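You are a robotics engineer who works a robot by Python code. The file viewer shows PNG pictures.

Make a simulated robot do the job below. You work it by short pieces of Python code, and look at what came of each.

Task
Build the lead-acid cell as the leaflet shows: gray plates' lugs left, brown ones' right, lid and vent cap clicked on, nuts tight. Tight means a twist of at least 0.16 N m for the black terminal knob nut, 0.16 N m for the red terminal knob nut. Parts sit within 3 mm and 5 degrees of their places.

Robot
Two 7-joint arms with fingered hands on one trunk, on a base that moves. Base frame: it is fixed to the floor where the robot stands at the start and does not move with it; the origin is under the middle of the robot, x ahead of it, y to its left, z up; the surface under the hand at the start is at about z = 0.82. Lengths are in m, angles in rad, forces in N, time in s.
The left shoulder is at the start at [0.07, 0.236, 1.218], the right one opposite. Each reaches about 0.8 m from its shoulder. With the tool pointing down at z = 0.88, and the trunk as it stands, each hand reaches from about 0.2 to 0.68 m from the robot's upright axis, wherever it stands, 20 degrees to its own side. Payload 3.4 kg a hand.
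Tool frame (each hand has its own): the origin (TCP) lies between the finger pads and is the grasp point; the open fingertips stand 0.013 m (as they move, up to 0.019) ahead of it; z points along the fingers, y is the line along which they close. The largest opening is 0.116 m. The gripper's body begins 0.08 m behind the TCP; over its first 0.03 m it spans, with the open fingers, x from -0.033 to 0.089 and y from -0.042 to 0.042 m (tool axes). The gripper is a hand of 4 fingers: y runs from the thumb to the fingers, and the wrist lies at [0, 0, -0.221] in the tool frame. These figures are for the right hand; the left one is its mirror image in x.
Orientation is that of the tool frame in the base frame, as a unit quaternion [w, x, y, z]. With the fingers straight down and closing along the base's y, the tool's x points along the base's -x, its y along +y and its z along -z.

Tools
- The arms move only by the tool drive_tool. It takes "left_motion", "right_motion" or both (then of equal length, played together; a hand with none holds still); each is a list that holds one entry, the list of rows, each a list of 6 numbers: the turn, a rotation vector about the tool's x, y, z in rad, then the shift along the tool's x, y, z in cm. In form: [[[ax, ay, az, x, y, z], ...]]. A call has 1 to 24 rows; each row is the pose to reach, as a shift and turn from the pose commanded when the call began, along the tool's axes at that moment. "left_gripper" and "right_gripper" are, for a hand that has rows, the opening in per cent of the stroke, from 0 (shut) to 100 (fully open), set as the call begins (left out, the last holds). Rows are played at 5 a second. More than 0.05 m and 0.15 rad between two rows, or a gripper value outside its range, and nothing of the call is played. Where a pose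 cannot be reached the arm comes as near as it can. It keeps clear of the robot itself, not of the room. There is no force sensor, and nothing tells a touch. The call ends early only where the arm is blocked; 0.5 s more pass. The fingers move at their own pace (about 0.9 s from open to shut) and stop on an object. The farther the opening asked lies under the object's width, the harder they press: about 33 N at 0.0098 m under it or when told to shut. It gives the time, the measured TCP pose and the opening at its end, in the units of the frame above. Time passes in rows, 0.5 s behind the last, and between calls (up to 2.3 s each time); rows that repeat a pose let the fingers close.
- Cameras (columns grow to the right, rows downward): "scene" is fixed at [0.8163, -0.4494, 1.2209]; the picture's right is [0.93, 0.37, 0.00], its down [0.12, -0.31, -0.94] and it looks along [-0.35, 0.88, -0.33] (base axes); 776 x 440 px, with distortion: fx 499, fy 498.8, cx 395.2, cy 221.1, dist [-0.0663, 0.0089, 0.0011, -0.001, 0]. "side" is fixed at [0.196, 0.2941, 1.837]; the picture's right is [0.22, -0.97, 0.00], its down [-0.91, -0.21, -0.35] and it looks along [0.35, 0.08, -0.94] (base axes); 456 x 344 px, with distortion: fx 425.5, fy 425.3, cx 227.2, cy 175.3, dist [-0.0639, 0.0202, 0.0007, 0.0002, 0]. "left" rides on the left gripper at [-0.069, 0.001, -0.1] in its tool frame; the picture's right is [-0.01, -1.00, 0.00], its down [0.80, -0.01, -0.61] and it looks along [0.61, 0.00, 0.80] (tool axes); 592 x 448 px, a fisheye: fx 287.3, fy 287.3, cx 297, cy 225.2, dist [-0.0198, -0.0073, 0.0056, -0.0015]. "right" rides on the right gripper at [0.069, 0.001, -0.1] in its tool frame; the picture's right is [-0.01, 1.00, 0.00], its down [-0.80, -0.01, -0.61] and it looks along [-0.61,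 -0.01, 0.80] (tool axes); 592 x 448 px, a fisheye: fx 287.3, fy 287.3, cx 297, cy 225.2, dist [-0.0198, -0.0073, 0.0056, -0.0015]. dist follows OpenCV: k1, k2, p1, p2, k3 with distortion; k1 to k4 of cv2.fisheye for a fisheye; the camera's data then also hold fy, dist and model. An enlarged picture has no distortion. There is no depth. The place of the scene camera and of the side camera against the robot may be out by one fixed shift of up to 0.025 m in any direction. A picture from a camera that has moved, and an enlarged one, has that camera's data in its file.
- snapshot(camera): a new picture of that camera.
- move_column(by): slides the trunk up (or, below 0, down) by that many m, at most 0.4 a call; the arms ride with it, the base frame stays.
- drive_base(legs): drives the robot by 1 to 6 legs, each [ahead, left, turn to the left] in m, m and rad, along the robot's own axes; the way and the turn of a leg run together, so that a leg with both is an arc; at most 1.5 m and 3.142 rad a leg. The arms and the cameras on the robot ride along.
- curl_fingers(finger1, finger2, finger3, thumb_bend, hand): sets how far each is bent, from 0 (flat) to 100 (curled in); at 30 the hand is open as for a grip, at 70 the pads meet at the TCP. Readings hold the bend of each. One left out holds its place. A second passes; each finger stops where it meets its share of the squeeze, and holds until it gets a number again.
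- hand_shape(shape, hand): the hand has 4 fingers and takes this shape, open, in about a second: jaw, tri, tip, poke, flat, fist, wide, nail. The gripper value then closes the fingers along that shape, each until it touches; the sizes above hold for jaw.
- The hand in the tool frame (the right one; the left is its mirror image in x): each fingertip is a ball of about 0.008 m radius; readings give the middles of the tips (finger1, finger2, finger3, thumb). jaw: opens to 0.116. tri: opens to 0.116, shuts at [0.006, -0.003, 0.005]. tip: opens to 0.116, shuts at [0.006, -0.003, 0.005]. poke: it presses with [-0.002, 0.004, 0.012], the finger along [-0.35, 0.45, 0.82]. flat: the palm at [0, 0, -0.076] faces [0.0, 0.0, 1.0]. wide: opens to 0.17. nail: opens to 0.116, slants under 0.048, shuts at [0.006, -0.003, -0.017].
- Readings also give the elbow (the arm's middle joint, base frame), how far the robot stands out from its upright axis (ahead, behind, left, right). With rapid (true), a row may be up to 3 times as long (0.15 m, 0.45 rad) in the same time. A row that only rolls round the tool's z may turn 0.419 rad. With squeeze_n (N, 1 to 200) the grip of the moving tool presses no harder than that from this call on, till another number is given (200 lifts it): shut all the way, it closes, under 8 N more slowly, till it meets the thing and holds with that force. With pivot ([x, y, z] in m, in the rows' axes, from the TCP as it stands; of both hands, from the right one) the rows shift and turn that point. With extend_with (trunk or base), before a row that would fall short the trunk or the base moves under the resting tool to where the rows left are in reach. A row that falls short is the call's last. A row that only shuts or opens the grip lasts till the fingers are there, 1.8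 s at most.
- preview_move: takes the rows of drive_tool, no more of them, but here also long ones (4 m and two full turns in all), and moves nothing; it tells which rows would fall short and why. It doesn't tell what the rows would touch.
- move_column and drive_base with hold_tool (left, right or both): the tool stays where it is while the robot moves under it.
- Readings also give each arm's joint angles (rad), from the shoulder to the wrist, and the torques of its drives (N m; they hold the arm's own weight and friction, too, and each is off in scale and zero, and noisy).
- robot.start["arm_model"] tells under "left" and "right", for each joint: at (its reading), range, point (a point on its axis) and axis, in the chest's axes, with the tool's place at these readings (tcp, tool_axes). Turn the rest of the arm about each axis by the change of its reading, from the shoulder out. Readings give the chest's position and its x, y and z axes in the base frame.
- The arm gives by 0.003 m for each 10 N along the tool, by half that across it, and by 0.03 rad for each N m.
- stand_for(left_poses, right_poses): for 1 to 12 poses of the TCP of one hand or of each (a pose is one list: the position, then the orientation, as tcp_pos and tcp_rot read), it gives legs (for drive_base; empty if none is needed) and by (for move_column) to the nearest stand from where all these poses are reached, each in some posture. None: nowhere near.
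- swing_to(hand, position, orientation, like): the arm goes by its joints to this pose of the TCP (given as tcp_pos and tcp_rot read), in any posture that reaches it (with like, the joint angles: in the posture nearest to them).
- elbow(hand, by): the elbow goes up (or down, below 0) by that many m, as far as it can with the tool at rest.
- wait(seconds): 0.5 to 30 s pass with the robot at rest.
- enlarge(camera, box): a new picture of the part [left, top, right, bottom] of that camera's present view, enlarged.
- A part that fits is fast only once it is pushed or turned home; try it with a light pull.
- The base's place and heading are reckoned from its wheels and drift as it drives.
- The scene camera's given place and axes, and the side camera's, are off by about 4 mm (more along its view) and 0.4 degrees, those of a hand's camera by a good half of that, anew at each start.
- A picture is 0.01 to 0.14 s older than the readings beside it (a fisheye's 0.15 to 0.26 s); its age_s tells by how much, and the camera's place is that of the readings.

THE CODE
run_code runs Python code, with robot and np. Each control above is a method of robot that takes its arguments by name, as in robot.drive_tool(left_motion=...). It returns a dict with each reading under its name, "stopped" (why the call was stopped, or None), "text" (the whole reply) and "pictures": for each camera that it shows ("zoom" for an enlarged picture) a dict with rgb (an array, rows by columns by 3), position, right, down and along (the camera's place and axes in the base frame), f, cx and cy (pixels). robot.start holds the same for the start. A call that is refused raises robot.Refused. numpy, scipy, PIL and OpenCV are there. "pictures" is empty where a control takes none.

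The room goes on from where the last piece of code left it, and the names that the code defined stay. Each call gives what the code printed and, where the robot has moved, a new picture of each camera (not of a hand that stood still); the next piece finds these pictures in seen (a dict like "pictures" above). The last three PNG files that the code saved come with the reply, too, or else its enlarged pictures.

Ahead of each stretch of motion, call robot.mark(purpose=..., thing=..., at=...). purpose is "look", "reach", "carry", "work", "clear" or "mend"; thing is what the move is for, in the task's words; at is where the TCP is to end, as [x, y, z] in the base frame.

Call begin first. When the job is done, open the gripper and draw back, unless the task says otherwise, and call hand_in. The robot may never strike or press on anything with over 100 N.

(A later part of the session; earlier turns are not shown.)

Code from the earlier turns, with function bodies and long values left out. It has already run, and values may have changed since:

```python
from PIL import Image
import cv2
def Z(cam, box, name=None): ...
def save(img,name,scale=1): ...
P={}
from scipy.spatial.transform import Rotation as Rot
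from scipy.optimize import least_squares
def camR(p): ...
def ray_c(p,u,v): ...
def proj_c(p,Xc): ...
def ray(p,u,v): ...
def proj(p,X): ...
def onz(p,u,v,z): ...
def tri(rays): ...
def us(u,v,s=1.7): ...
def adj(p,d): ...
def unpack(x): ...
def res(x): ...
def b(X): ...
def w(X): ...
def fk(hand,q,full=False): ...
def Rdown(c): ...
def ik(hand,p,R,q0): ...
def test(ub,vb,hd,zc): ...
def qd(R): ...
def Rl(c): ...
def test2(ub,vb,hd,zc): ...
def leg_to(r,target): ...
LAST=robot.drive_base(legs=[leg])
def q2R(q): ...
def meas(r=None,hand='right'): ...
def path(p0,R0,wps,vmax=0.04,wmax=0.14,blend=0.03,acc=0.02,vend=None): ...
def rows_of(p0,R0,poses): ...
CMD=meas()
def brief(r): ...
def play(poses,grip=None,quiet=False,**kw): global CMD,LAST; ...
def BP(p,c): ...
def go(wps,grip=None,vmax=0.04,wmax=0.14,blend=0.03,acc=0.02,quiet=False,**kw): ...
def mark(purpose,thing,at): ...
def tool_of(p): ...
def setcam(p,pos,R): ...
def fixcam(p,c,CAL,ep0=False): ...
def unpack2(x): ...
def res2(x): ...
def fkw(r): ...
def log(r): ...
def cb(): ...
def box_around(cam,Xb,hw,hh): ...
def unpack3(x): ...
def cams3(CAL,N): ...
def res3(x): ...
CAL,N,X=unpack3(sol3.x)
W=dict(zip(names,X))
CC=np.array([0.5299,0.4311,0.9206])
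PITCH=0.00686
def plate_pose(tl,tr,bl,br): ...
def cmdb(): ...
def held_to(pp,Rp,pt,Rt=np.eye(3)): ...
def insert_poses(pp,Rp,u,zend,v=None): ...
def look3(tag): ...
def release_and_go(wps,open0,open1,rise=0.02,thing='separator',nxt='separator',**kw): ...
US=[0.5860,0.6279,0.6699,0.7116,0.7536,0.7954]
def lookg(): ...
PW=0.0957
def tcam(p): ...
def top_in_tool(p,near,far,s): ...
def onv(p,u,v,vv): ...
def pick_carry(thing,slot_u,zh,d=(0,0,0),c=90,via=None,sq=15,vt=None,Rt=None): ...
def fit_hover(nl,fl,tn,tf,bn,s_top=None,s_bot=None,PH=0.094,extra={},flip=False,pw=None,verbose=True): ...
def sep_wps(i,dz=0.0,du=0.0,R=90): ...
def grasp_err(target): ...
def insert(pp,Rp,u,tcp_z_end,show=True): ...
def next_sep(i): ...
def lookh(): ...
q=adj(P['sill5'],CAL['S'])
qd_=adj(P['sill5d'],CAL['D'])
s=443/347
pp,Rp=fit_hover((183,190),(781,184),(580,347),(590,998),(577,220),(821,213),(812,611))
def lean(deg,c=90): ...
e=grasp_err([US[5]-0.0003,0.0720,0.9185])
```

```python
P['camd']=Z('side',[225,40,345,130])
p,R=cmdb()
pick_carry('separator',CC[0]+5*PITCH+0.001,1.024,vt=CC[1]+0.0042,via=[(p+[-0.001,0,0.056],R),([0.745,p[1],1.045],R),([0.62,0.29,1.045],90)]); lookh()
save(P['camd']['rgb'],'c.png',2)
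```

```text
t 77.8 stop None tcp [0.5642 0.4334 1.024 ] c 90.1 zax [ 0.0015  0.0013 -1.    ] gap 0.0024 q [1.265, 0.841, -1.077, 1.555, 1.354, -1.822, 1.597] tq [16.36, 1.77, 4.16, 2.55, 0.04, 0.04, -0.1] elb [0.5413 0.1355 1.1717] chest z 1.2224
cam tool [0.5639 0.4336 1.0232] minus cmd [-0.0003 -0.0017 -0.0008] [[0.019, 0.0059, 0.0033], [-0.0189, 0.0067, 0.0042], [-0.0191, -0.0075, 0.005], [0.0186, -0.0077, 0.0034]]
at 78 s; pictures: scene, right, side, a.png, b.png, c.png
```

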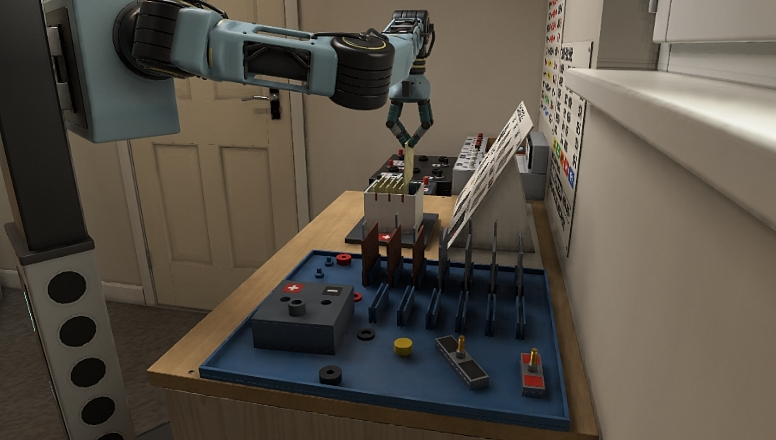

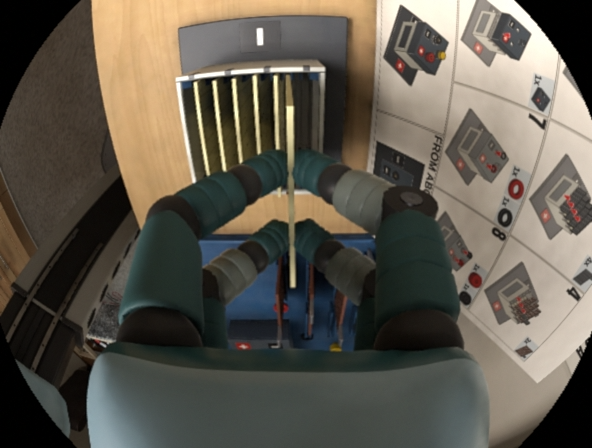

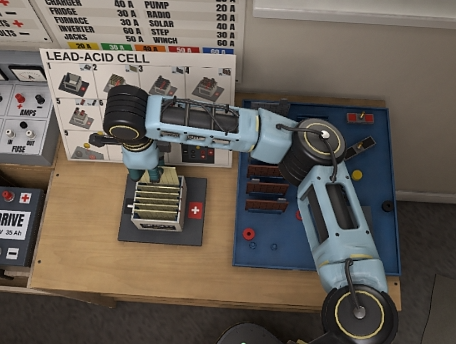

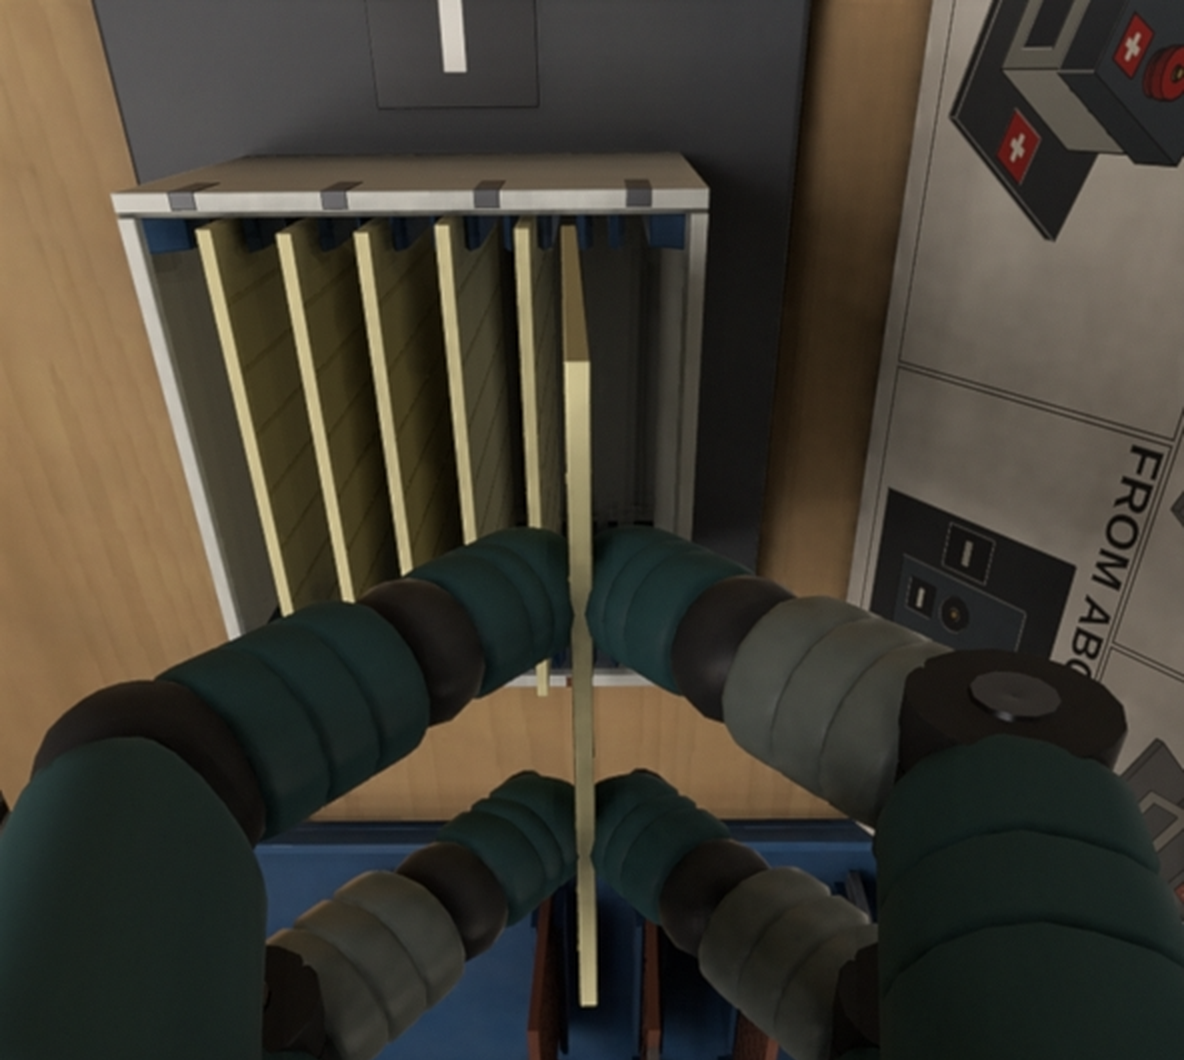

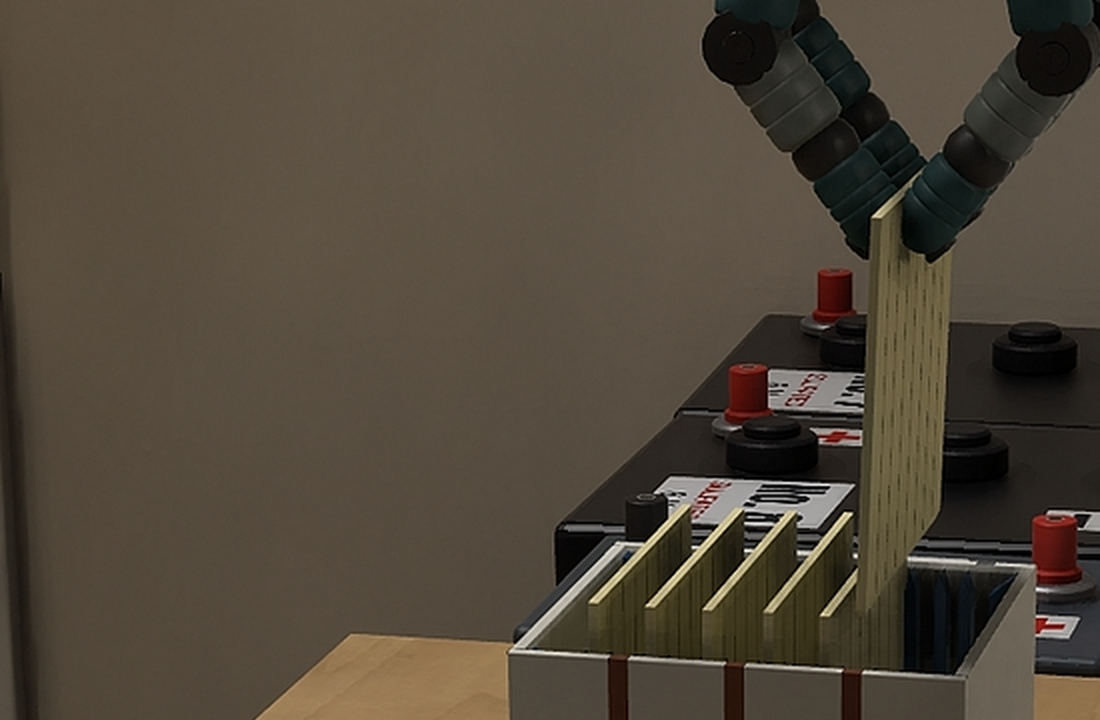

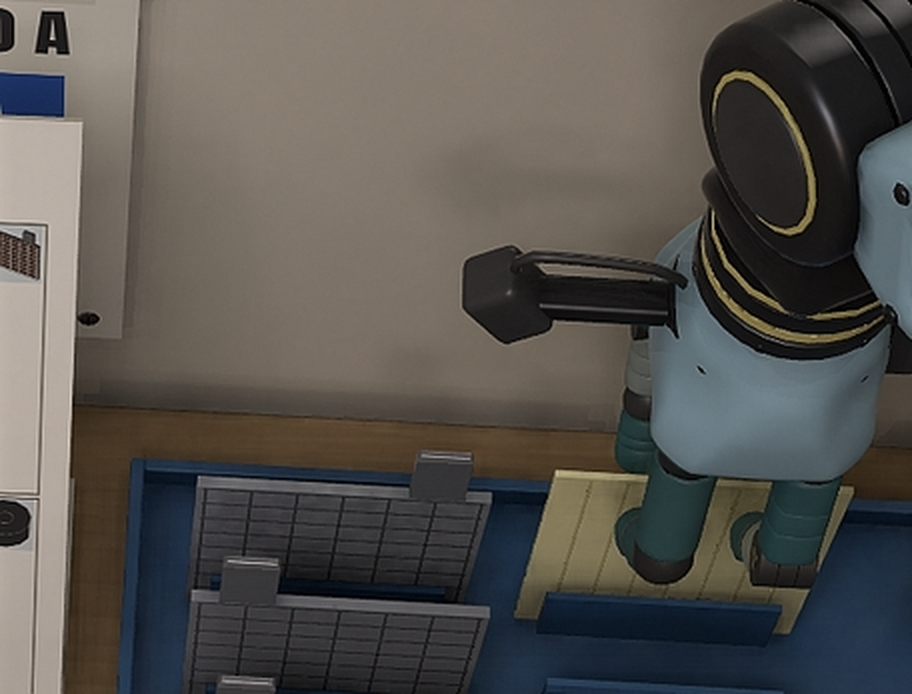

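```python
q=adj(P['camd'],CAL['D'])
print('cam tip',b(onz(q,*us(462,280,2),1.035)),'leaflet',b(onz(q,*us(82,122,2),1.083)),b(onz(q,*us(72,470,2),0.95)))
def onu(p,u,v,uu):
    o,d=ray(p,u,v); o=b(o);d=b(d); return o+d*(uu-o[0])/d[0]
print('g4 lug',[onu(q,*us(*uv,2),0.7887) for uv in [(417,455),(473,457),(411,498),(467,502),(198,484),(490,499)]])
print('g3 lug',[onu(q,*us(*uv,2),0.747) for uv in [(224,561),(279,563),(221,603),(276,605),(191,598),(490,614)]])
pp,Rp=fit_hover((111,193),(710,188),(577,362),(588,1005),(568,226),(876,217),(861,615))
assert abs(pp[0]-(CC[0]+5*PITCH))<0.006
insert(pp,Rp,CC[0]+5*PITCH,0.9485)
```

```text
cam tip [0.7882 0.1639 1.035 ] leaflet [0.8003 0.2751 1.083 ] [0.7689 0.2742 0.95  ]
g4 lug [array([0.7887, 0.1657, 0.9372]), array([0.7887, 0.148 , 0.9378]), array([0.7887, 0.1645, 0.9105]), array([0.7887, 0.1463, 0.9099]), array([0.7887, 0.2338, 0.912 ]), array([0.7887, 0.1392, 0.9126])]
g3 lug [array([0.747 , 0.2251, 0.9371]), array([0.747 , 0.208 , 0.9377]), array([0.747 , 0.2245, 0.9096]), array([0.747 , 0.2069, 0.9103]), array([0.747 , 0.2342, 0.9119]), array([0.747 , 0.1387, 0.9122])]
cam corr [-0.7902 -1.0481 -0.5034] bottom [0.5592 0.4316 0.9325] deg [ 0.1557  1.9959 -0.105 ] res [ 0.6 -0.1 -0.9  0.2 -0.2 -0.   0.2  0.3  0.3 -0.3  0.3 -1.2 -0.8  1.7]
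t 80.0 stop None tcp [0.5673 0.434  0.9496] c 90.1 zax [ 0.0325 -0.0012 -0.9995] gap 0.0021 q [1.159, 0.855, -1.159, 1.56, 1.269, -1.658, 1.597] tq [15.02, 2.66, 3.91, 2.67, 0.01, -0.67, 0.01] elb [0.5383 0.127  1.1524] chest z 1.2224
cam tool [0.5653 0.432  0.9484] minus cmd [-0.0007 -0.003  -0.0006]
at 80 s; pictures: scene, right, side, c.png
```

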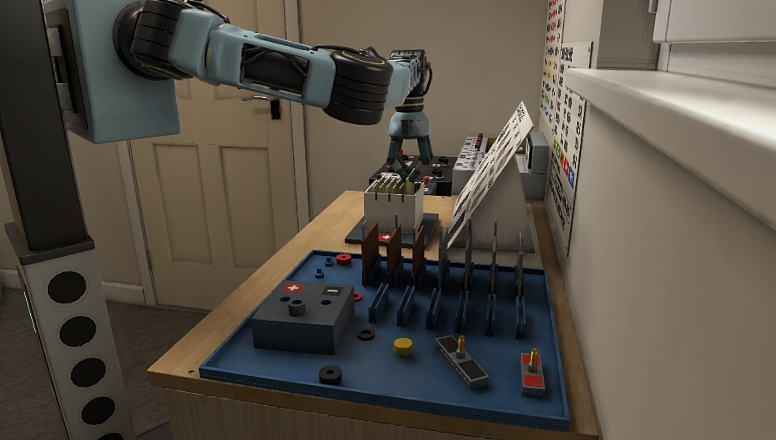

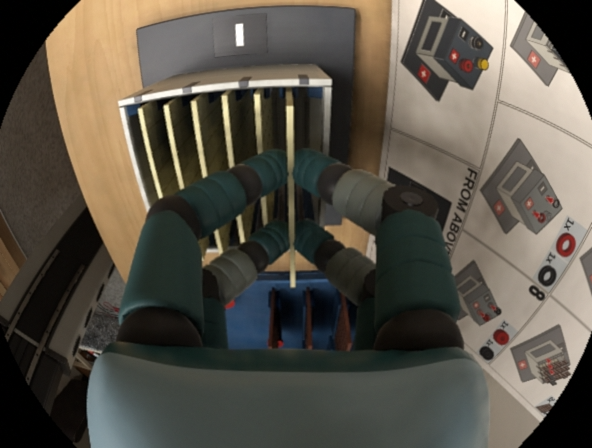

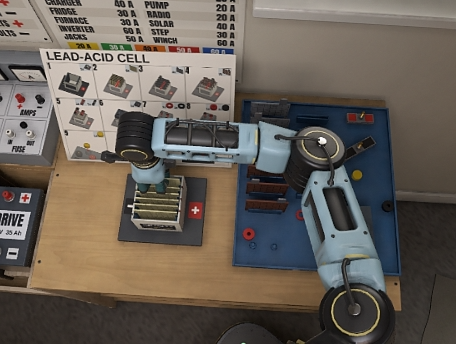

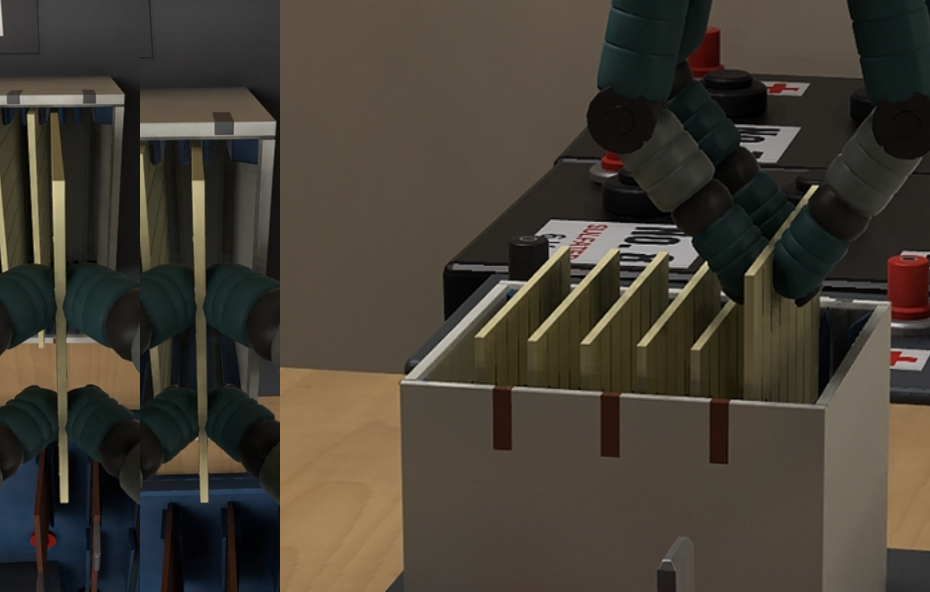

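```python
UP={'b1':0.5398,'b2':0.5818,'b3':0.6236,'g1':0.6654,'g2':0.7072,'g3':0.7490,'g4':0.7908}; VP=0.1866
def plate_wps(name,dv,R=90,du=0.0,c_mid=90):
    g=np.array([UP[name]-0.0003+du,VP+dv+0.0033,0.9097]); p,R0=cmdb()
    wp=[(np.array([p[0],p[1],0.985]),R0)]
    if g[0]>0.70: wp+=[(np.array([0.67,g[1],0.99]),c_mid)]
    return wp+[(g+[0,0,0.065],R),(g,R)]
release_and_go(plate_wps('g4',-0.011,R=lean(3.5)),11,11,nxt='gray plate')
e=grasp_err([UP['g4'],VP-0.011,0.909])
P['sill6']=Z('scene',[440,40,660,340])
save(P['g']['rgb'],'a.png',1.5); save(P['sill6']['rgb'],'b.png',1.2)
```

```text
t 85.0 stop None tcp [0.7911 0.1777 0.9095] c 90.27 zax [ 0.0585  0.0053 -0.9983] gap 0.0128 q [0.953, 1.346, -1.094, 1.145, 1.468, -1.353, 0.738] tq [10.81, 6.03, 4.04, 1.55, 0.05, -0.08, 0.0] elb [ 0.5343 -0.006   1.1835] chest z 1.2242
grasp err mm [-0.1  1.7 -0.1]
at 85 s; pictures: scene, right, side, a.png, b.png
```

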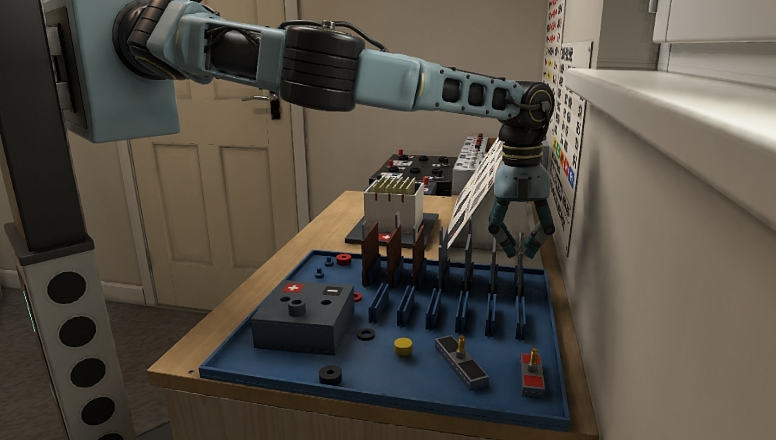

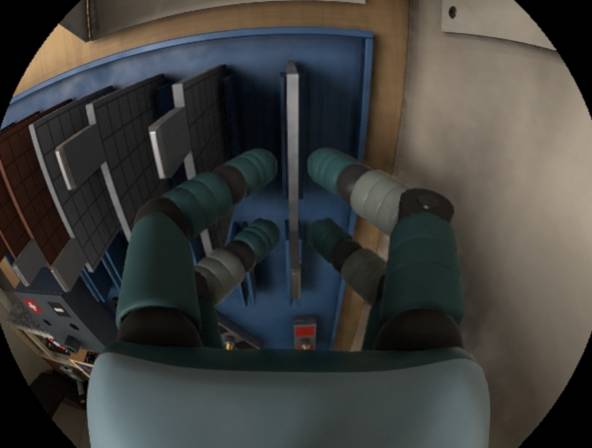

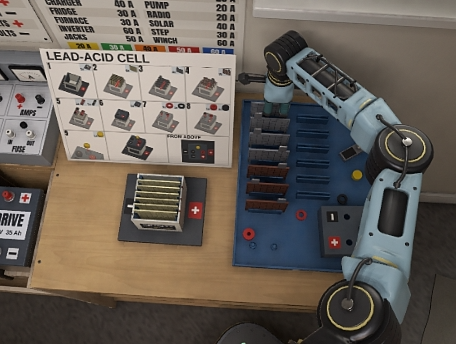

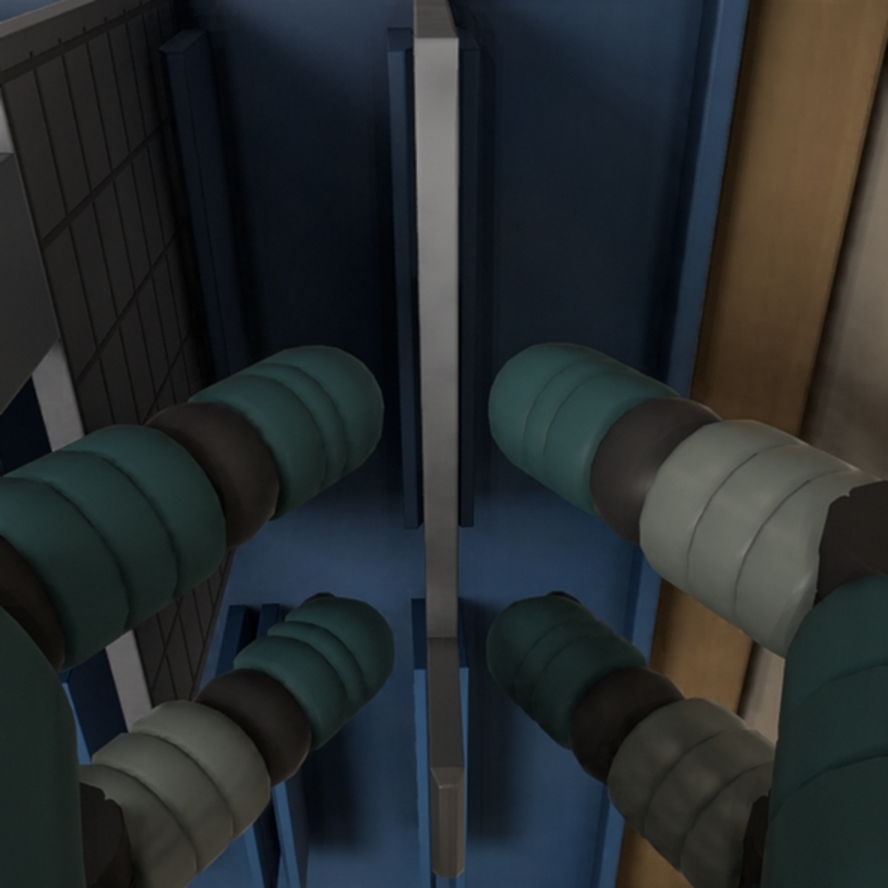

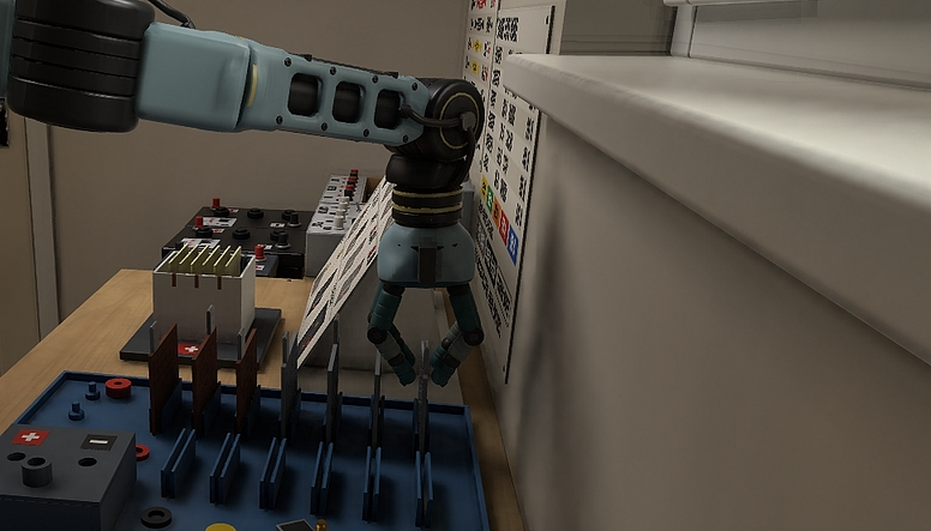

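```python
def carry(thing,wps,sq=20,d=(0,0,0),wfast=0.28,at=None,vmax=0.042,blend=0.025):
    p,R=cmdb(); p=p+np.array(d); first=[BP(p,R)]
    mark('carry',thing,at if at is not None else wps[-1][0])
    for wm in (wfast,0.14):
        ps=path(*BP(p,R),[BP(*x) for x in wps],vmax=vmax,wmax=wm,acc=0.012,blend=blend); print('rows',len(ps)+1)
        t0=LAST['time_s']
        try: return play(first+ps,grip=0,squeeze_n=sq)
        except robot.Refused as ex:
            print('refused',ex)
            if LAST['time_s']!=t0: raise
p,R=cmdb(); su=CC[0]+6*PITCH; tv=CC[1]+0.0035+0.0093
carry('gray plate',[(p+[-0.001,-0.001,0.05],R),(p+[-0.004,-0.003,0.135],R),([0.745,0.175,1.048],90),([0.71,0.185,1.05],90),([0.62,0.29,1.05],180),([su,tv,1.045],270),([su,tv,1.023],270)],at=[su,tv,0.95]); lookh()
```

```text
rows 22
refused row 9 steps farther than a row can; nothing moved
rows 33
t 93.6 stop None tcp [0.5712 0.4414 1.0227] c -90.15 zax [-0.0023  0.0059 -1.    ] gap 0.0015 q [1.304, 0.827, -1.117, 1.496, 1.37, -1.798, -1.571] tq [18.35, 1.73, 4.72, 2.71, 0.01, 0.0, -0.06] elb [0.5393 0.1418 1.1808] chest z 1.2207
cam tool [0.5719 0.4391 1.0222] minus cmd [ 0.0009 -0.0048 -0.0008] [[0.0195, 0.0071, 0.0032], [-0.0188, 0.0073, 0.0041], [-0.0188, -0.0056, 0.0032], [0.018, -0.0067, 0.0028]]
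at 94 s; pictures: scene, right, side, a.png, b.png
```

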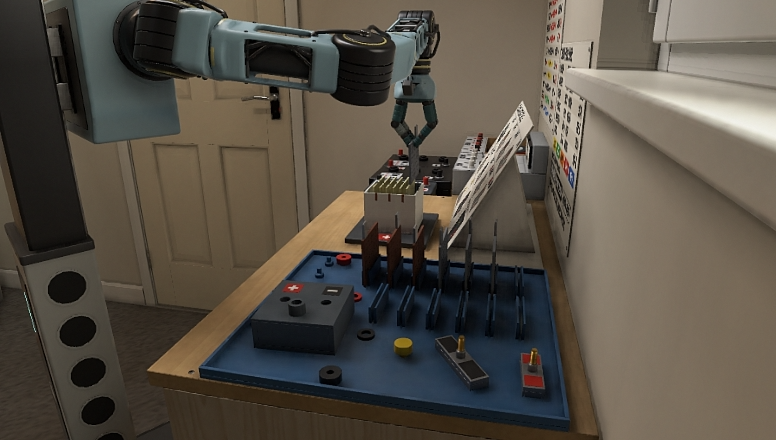

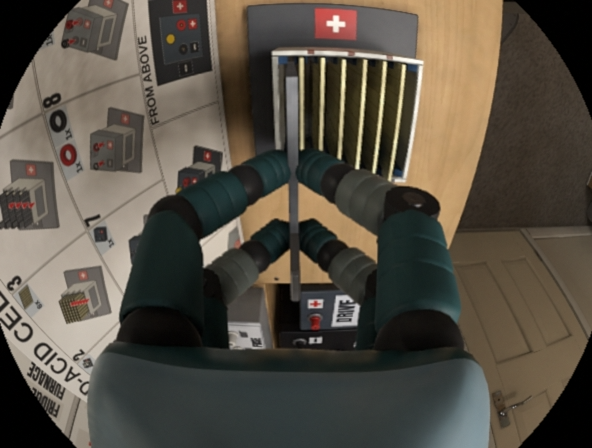

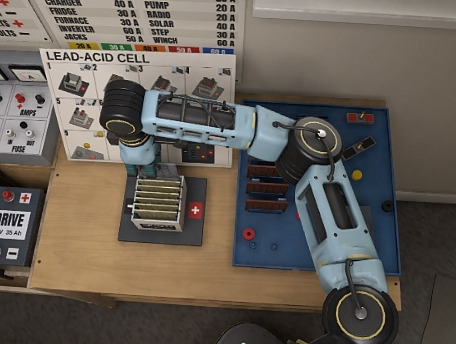

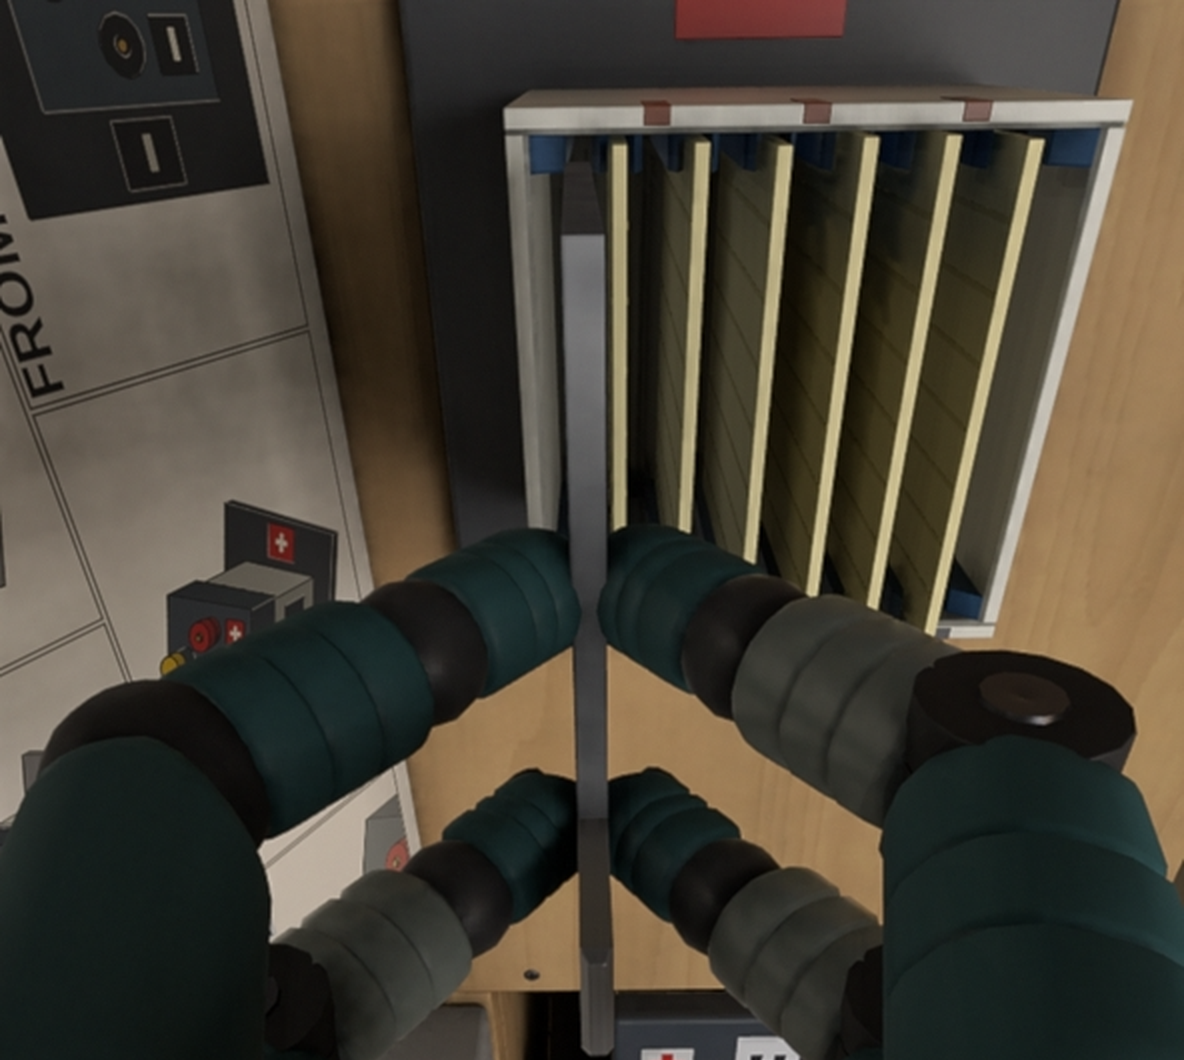

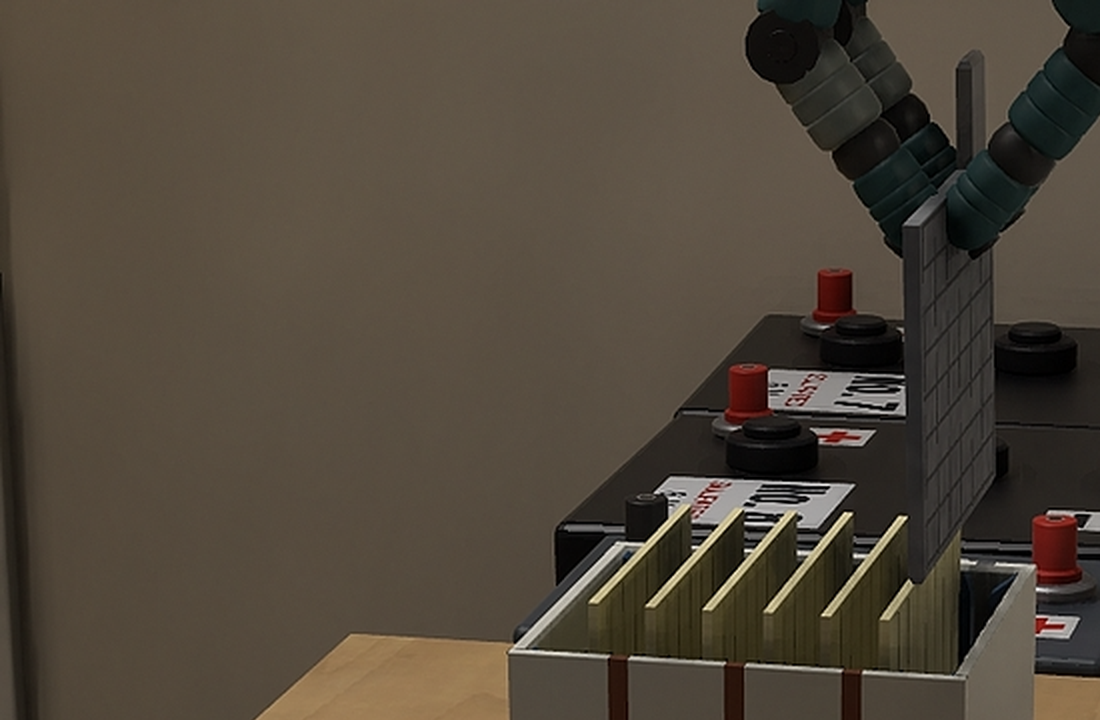

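```python
def fit2(case,hand,scene,side=[]):
    H0=fixcam(P['h'],'R',CAL); Sq=adj(P['hs'],CAL['S']); tb=b(tool_of(P['h'])[0])
    def f(x):
        H=adj(H0,x[:6]); R=Rot.from_rotvec(x[9:12]).as_matrix(); C=lambda v,z: w(x[6:9]+R@np.array([0,v,z]))
        r=list(x[:3]/0.001)+list(x[3:6]/0.002)+list(x[9:12]/0.05)
        for n,uv in case.items(): r+=list((proj(H,W[n])[0]-us(*uv,2))*2)
        for v,z,uv,wr in hand: r+=list((proj(H,C(v,z))[0]-us(*uv,2))*2*np.array([1,wr]))
        for v,z,uv in scene: r+=list((proj(Sq,C(v,z))[0]-us(*uv,2))*2/1.5)
        return np.array(r)
    s=least_squares(f,np.r_[np.zeros(6),tb-[0,0,0.082],np.zeros(3)],x_scale=0.001)
    print('cam corr',b(s.x[:3])*1000,'bottom',s.x[6:9],'deg',np.degrees(s.x[9:12]),'res',np.round(s.fun[9:],1))
    return s.x[6:9],Rot.from_rotvec(s.x[9:12]).as_matrix()
h2=PW/2; PH=0.084
pp,Rp=fit2({'cNR':(1133,100),'cFR':(504,107),'cNL':(993,637)},[(-h2,PH,(583,234),1),(-h2,0.0015,(579,163),1),(0.021,PH,(594,819),0.2),(0.039,PH+0.023,(598,1053),0.1)],[(-h2,PH,(911,225)),(-h2,0,(918,582))])
P['hd']=Z('side',box_around('side',CC+[0.02,0,0.02],36,28)); q=adj(P['hd'],CAL['D'])
im=cv2.resize(P['hd']['rgb'],None,fx=2.5,fy=2.5,interpolation=cv2.INTER_CUBIC)
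def draw(im,q,pts,s,col=(255,0,0),r=3):
    for X in pts:
        u,v=proj(q,w(X))[0]; cv2.circle(im,(int(round(((u+.5)*s-.5)*16)),int(round(((v+.5)*s-.5)*16))),r*16,col,1,cv2.LINE_AA,4)
draw(im,q,[pp+Rp@np.array([-0.002,-h2,z]) for z in (0.0015,PH)]+[b(W[n]) for n in ('cNR','cFR','cNL')],2.5)
save(im,'a.png')
```

```text
cam corr [-1.0067  2.0671 -0.3511] bottom [0.572  0.4329 0.9416] deg [ 1.0145 -1.1286 -0.1529] res [ 0.6 -0.   0.9  0.4 -0.5 -0.4 -0.  -0.1 -0.6  0.3 -0.7  0.4  0.5 -0.7 -0.1 -1.2 -1.7  1.2]
at 94 s; pictures: a.png
```

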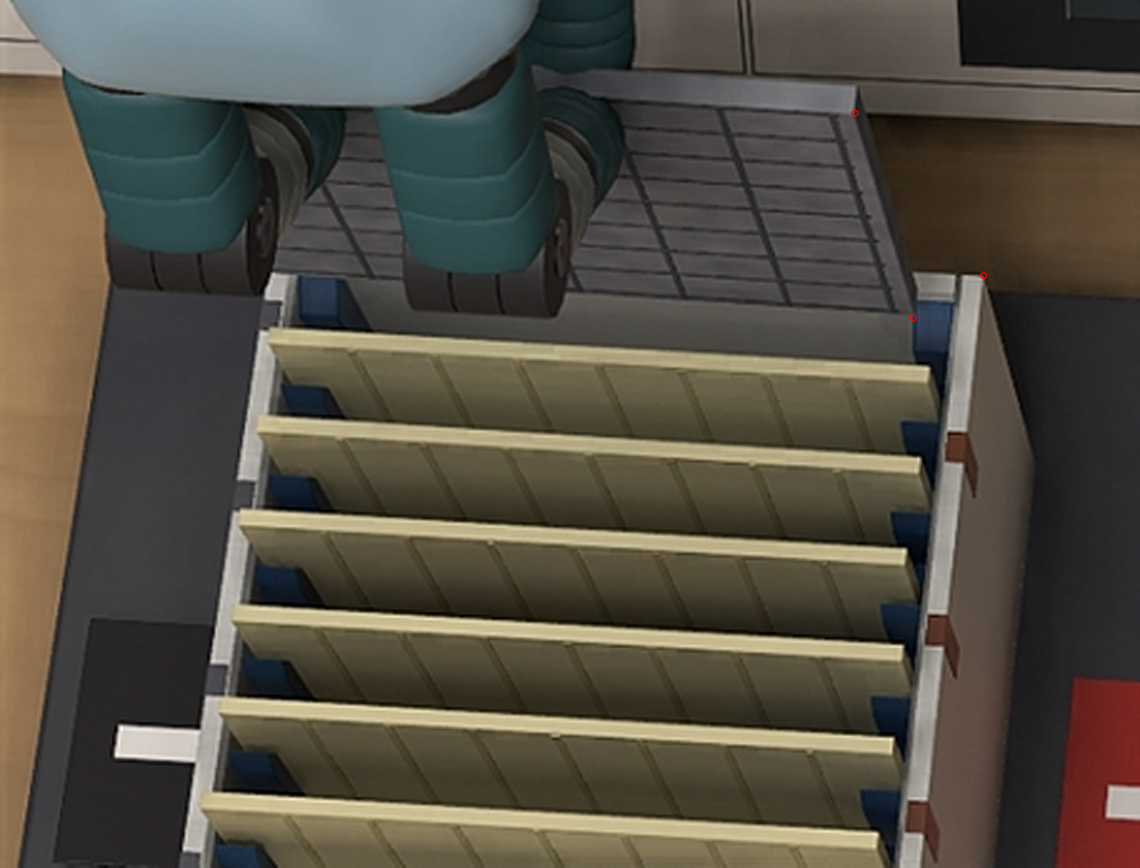

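```python
def insert_poses(pp,Rp,u,zend,v=None):
    v=CC[1] if v is None else v
    zs=[0.936,0.930,0.924,0.920,0.915,0.908]
    z=zs[-1]; st=0.008
    while z-zend>1e-4:
        st=min(st+0.003,0.016,max(0.005,(z-zend)*0.6)); z=max(zend,z-st); zs.append(z)
    if zs[-2]-zs[-1]<0.002: zs.pop(-2)
    return [BP(*held_to(pp,Rp,np.array([u,v,z]))) for z in zs]
insert(pp,Rp,CC[0]+6*PITCH,0.9485)
```

```text
t 96.1 stop None tcp [0.5728 0.4409 0.9496] c -89.73 zax [-0.0196 -0.014  -0.9997] gap 0.0015 q [1.182, 0.81, -1.159, 1.449, 1.309, -1.67, -1.611] tq [17.86, 2.21, 4.05, 3.02, -0.07, -0.28, 0.0] elb [0.536  0.137  1.1546] chest z 1.2207
cam tool [0.5729 0.4395 0.9491] minus cmd [ 0.0012 -0.004   0.0003]
at 96 s; pictures: scene, right, side, c.png
```

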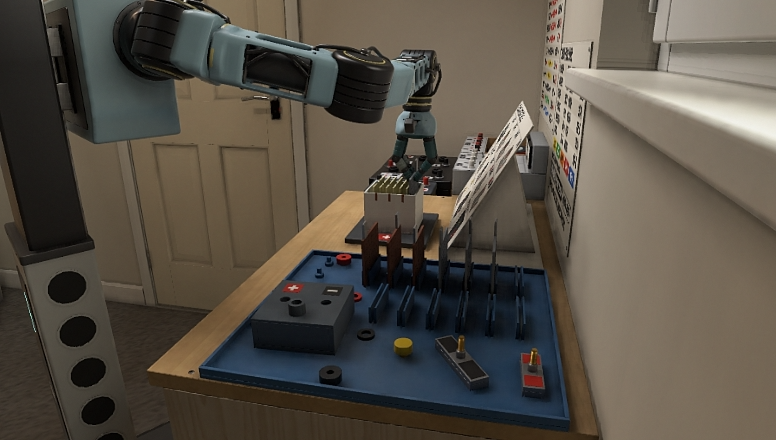

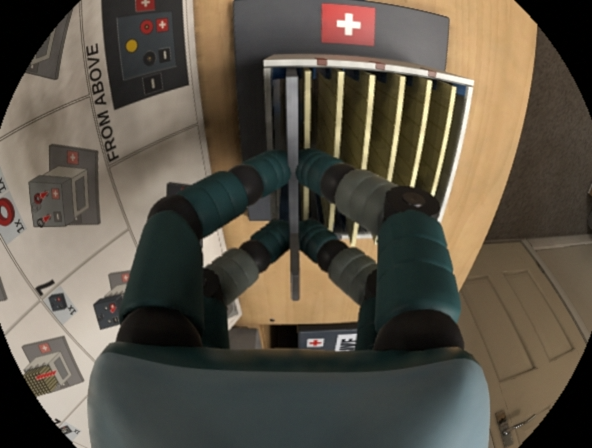

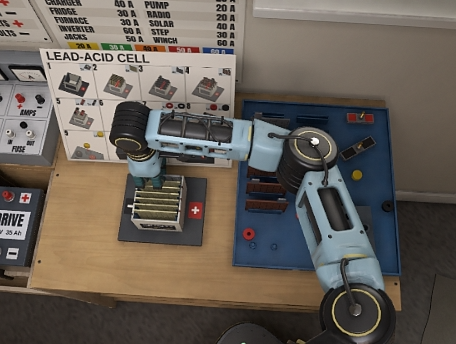

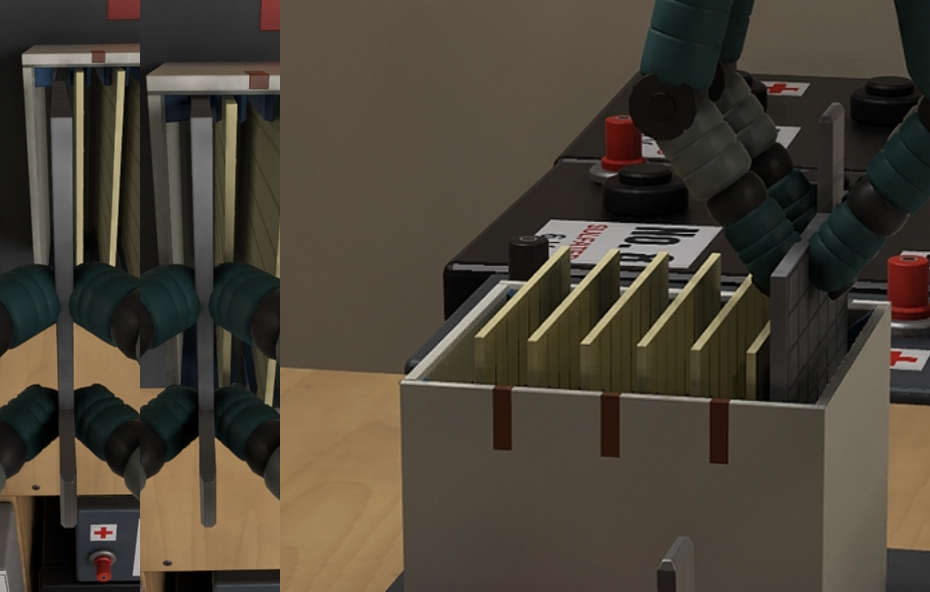

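```python
def plate_wps(name,dv,c):
    g=np.array([UP[name]-0.0005,VP+dv+0.0028,0.9097]); p,R0=cmdb()
    wp=[(np.array([p[0],p[1],1.0]),R0),(np.array([min(0.65,g[0]),g[1]+0.04,1.0]),c)]
    return wp+[(g+[0,0,0.07],c),(g,c)]
def lookh(side=False):
    P['h']=Z('right',[190,40,400,330]); P['hs']=Z('scene',box_around('scene',CC+[0,0,0.04],60,50))
    print('cam tool',b(tool_of(P['h'])[0]),'minus cmd',b(tool_of(P['h'])[0]-CMD[0]),LAST['right_fingertips'])
    Image.fromarray(P['h']['rgb']).resize((1184,1184),Image.LANCZOS).crop((0,0,1184,1100)).save('a.png')
    Image.fromarray(P['hs']['rgb']).resize((1552,886),Image.LANCZOS).crop((0,0,1100,720)).save('b.png')
def do_plate(name,thing,dv,c,slot,flip):
    release_and_go(plate_wps(name,dv,c),10,10,thing=PREV,nxt=thing)
    e=grasp_err([UP[name],VP+dv,0.909]); assert np.abs(e).max()<0.0035
    P['cs']=Z('scene',box_around('scene',CC+[0,0,0.0],40,24))
    p,R=cmdb(); su=CC[0]+slot*PITCH; tv=CC[1]+0.0035+(-dv if flip else dv); c2=360-c if flip else c
    mid=[min(0.62,(p[0]+su)/2),0.31,1.05]
    carry(thing,[(p+[0,0,0.138],R),(mid,(c+c2)/2),([su,tv,1.045],c2),([su,tv,1.023],c2)],at=[su,tv,0.95],wfast=0.14); lookh()
PREV='gray plate'
do_plate('g3','gray plate',-0.008,270,2,False)
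```

```text
t 100.7 stop None tcp [0.7484 0.1797 0.9092] c -90.06 zax [ 0.0002  0.0028 -1.    ] gap 0.0108 q [0.913, 1.438, -1.108, 1.335, 1.536, -1.363, -2.297] tq [10.85, 6.07, 3.91, 1.62, -0.08, -0.23, -0.05] elb [ 0.5293 -0.0239  1.1918] chest z 1.2207
grasp err mm [-0.7 -0.1 -0.1]
rows 16
t 105.4 stop None tcp [0.5441 0.4225 1.0238] c -90.06 zax [-0.0013  0.0015 -1.    ] gap 0.0001 q [1.244, 0.881, -1.072, 1.663, 1.381, -1.824, -1.473] tq [16.73, 1.81, 4.62, 2.49, 0.01, -0.03, -0.1] elb [0.5432 0.1194 1.1752] chest z 1.2246
cam tool [0.5439 0.4212 1.0247] minus cmd [ 0.0002 -0.0054  0.0017] [[0.0197, 0.0086, 0.004], [-0.0186, 0.0067, 0.004], [-0.0186, -0.0062, 0.0041], [0.0182, -0.0067, 0.0043]]
at 105 s; pictures: scene, right, side, a.png, b.png
```

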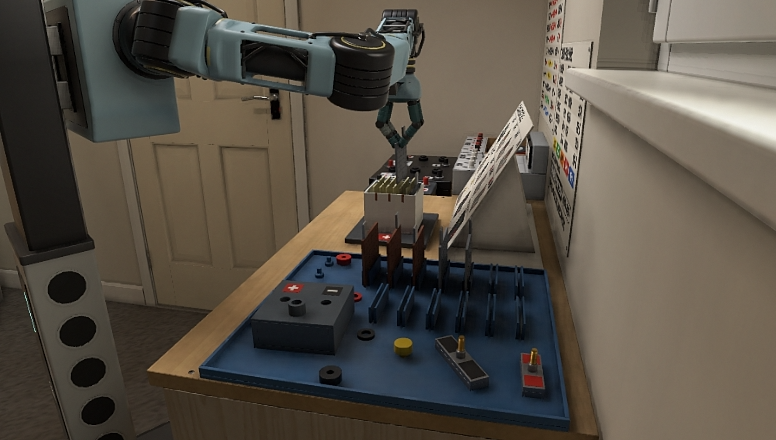

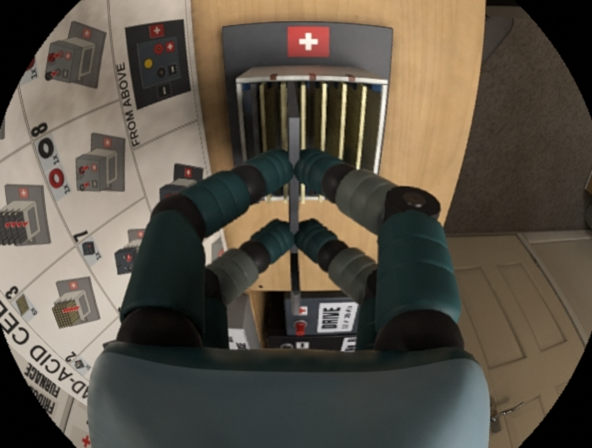

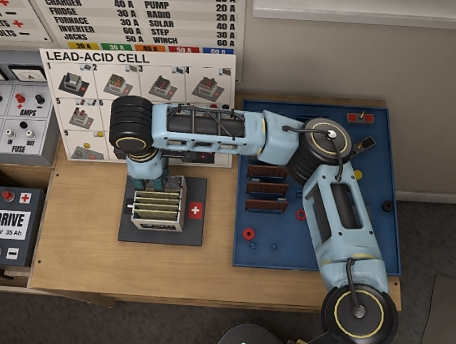

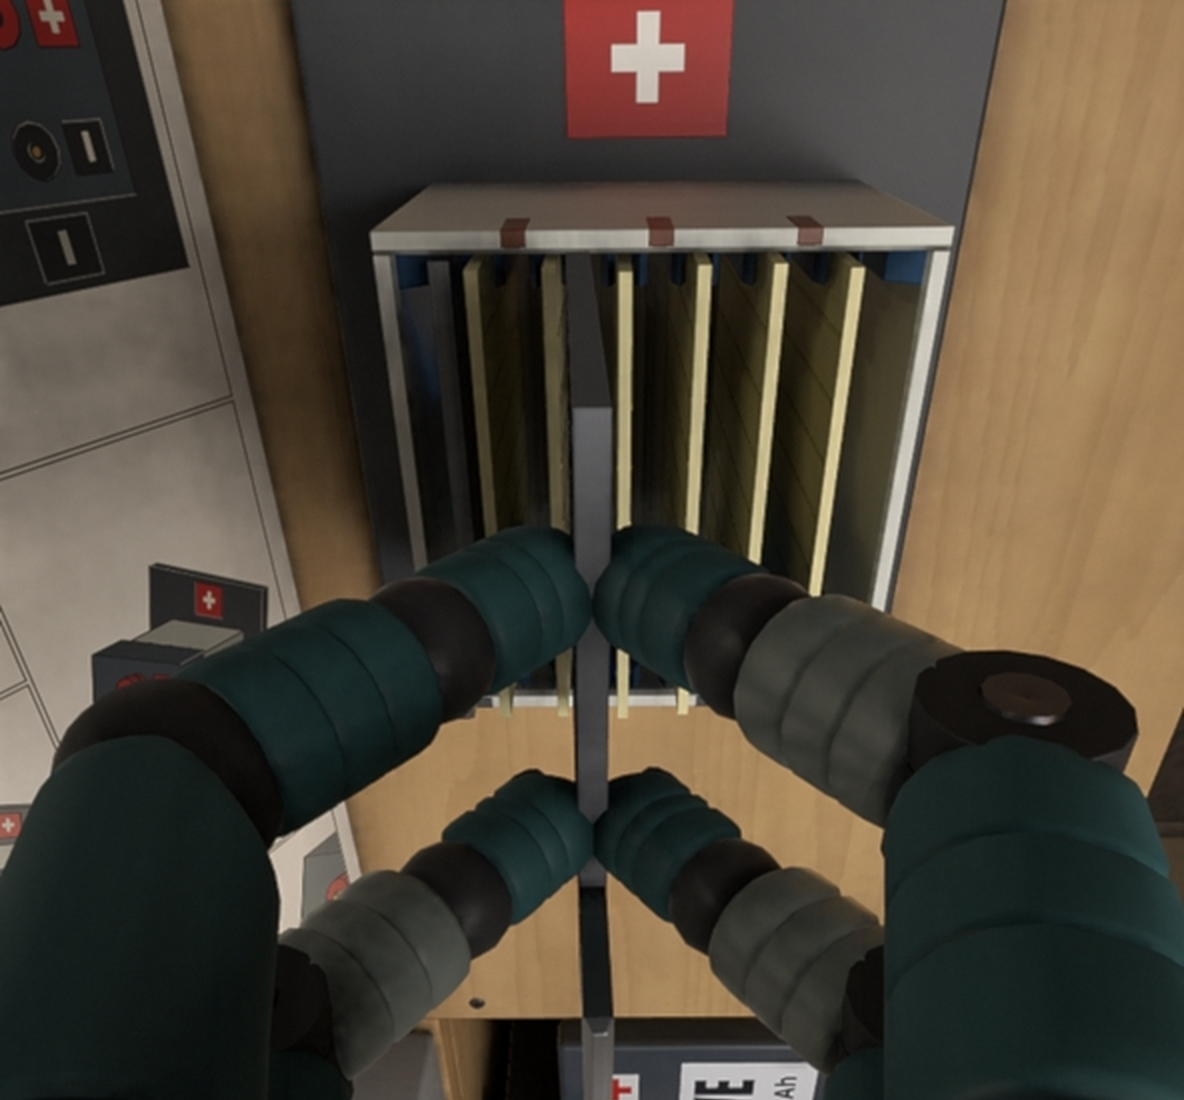

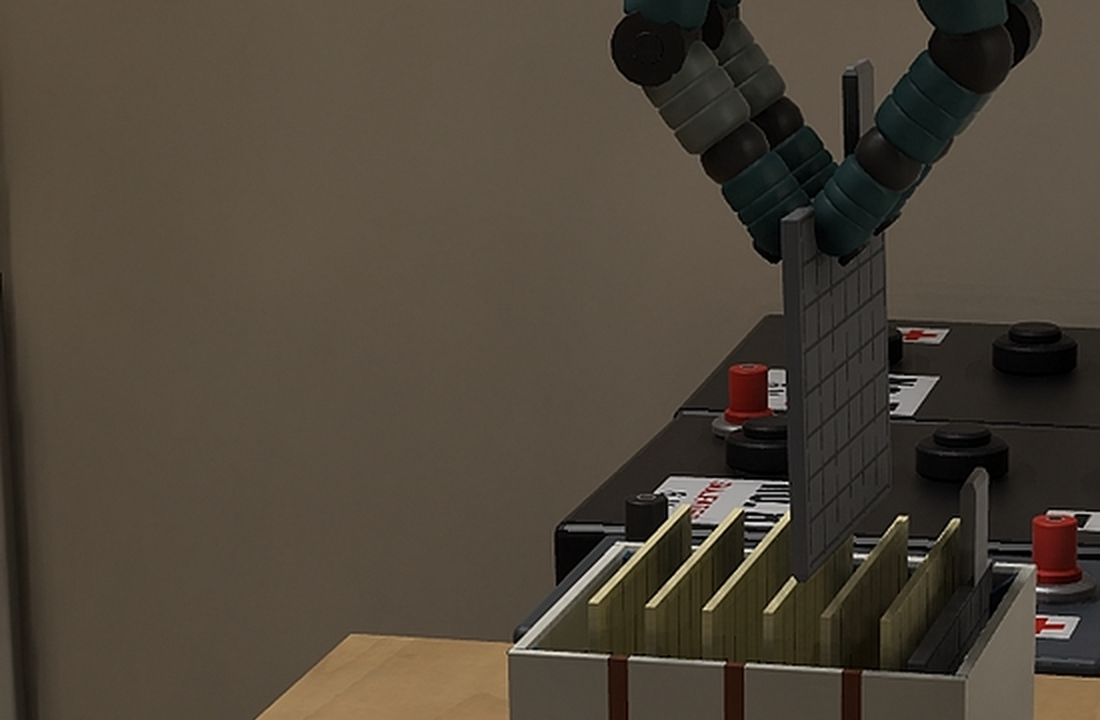

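```python
print('seated g4 top',onv(adj(P['hs'],CAL['S']),*us(915,660,2),CC[1]-h2),'lug top',onv(adj(P['hs'],CAL['S']),*us(980,468,2),CC[1]+0.039))
pp,Rp=fit2({'cNR':(954,226),'cFR':(371,232)},[(-h2,PH,(592,407),1),(-h2,0.0015,(579,255),0.6),(0.021,PH,(594,886),0.3),(0.021,PH+0.022,(598,1020),0.1)],[(-h2,PH,(791,220)),(-h2,0,(800,580))])
def ok(pp,Rp,su): 
    a=np.degrees(Rot.from_matrix(Rp).as_rotvec()); assert abs(pp[0]-su)<0.006 and abs(pp[1]-CC[1])<0.004 and abs(a[0])<1.6 and abs(a[1])<3.5 and abs(a[2])<2.5
ok(pp,Rp,CC[0]+2*PITCH); insert(pp,Rp,CC[0]+2*PITCH,0.9485)
```

```text
seated g4 top [0.5723 0.3832 0.923 ] lug top [0.5723 0.4701 0.9481]
cam corr [ 0.0104  1.5712 -0.7366] bottom [0.5461 0.4274 0.9404] deg [-1.0824 -1.9061 -0.5644] res [ 0.1  0.6  0.8 -0.7 -0.4  0.  -0.1  0.3 -0.4  0.4  0.3 -1.4 -1.1 -1.  -0.5  1.1]
t 108.1 stop None tcp [0.5438 0.4263 0.9484] c -89.5 zax [-0.031   0.0209 -0.9993] gap 0.0001 q [1.121, 0.89, -1.138, 1.63, 1.325, -1.634, -1.518] tq [16.16, 1.69, 4.02, 3.39, 0.63, 0.1, -0.01] elb [0.5435 0.1164 1.1528] chest z 1.225
cam tool [0.544  0.4236 0.9465] minus cmd [ 0.0002 -0.0051 -0.0008]
at 108 s; pictures: scene, right, side, c.png
```

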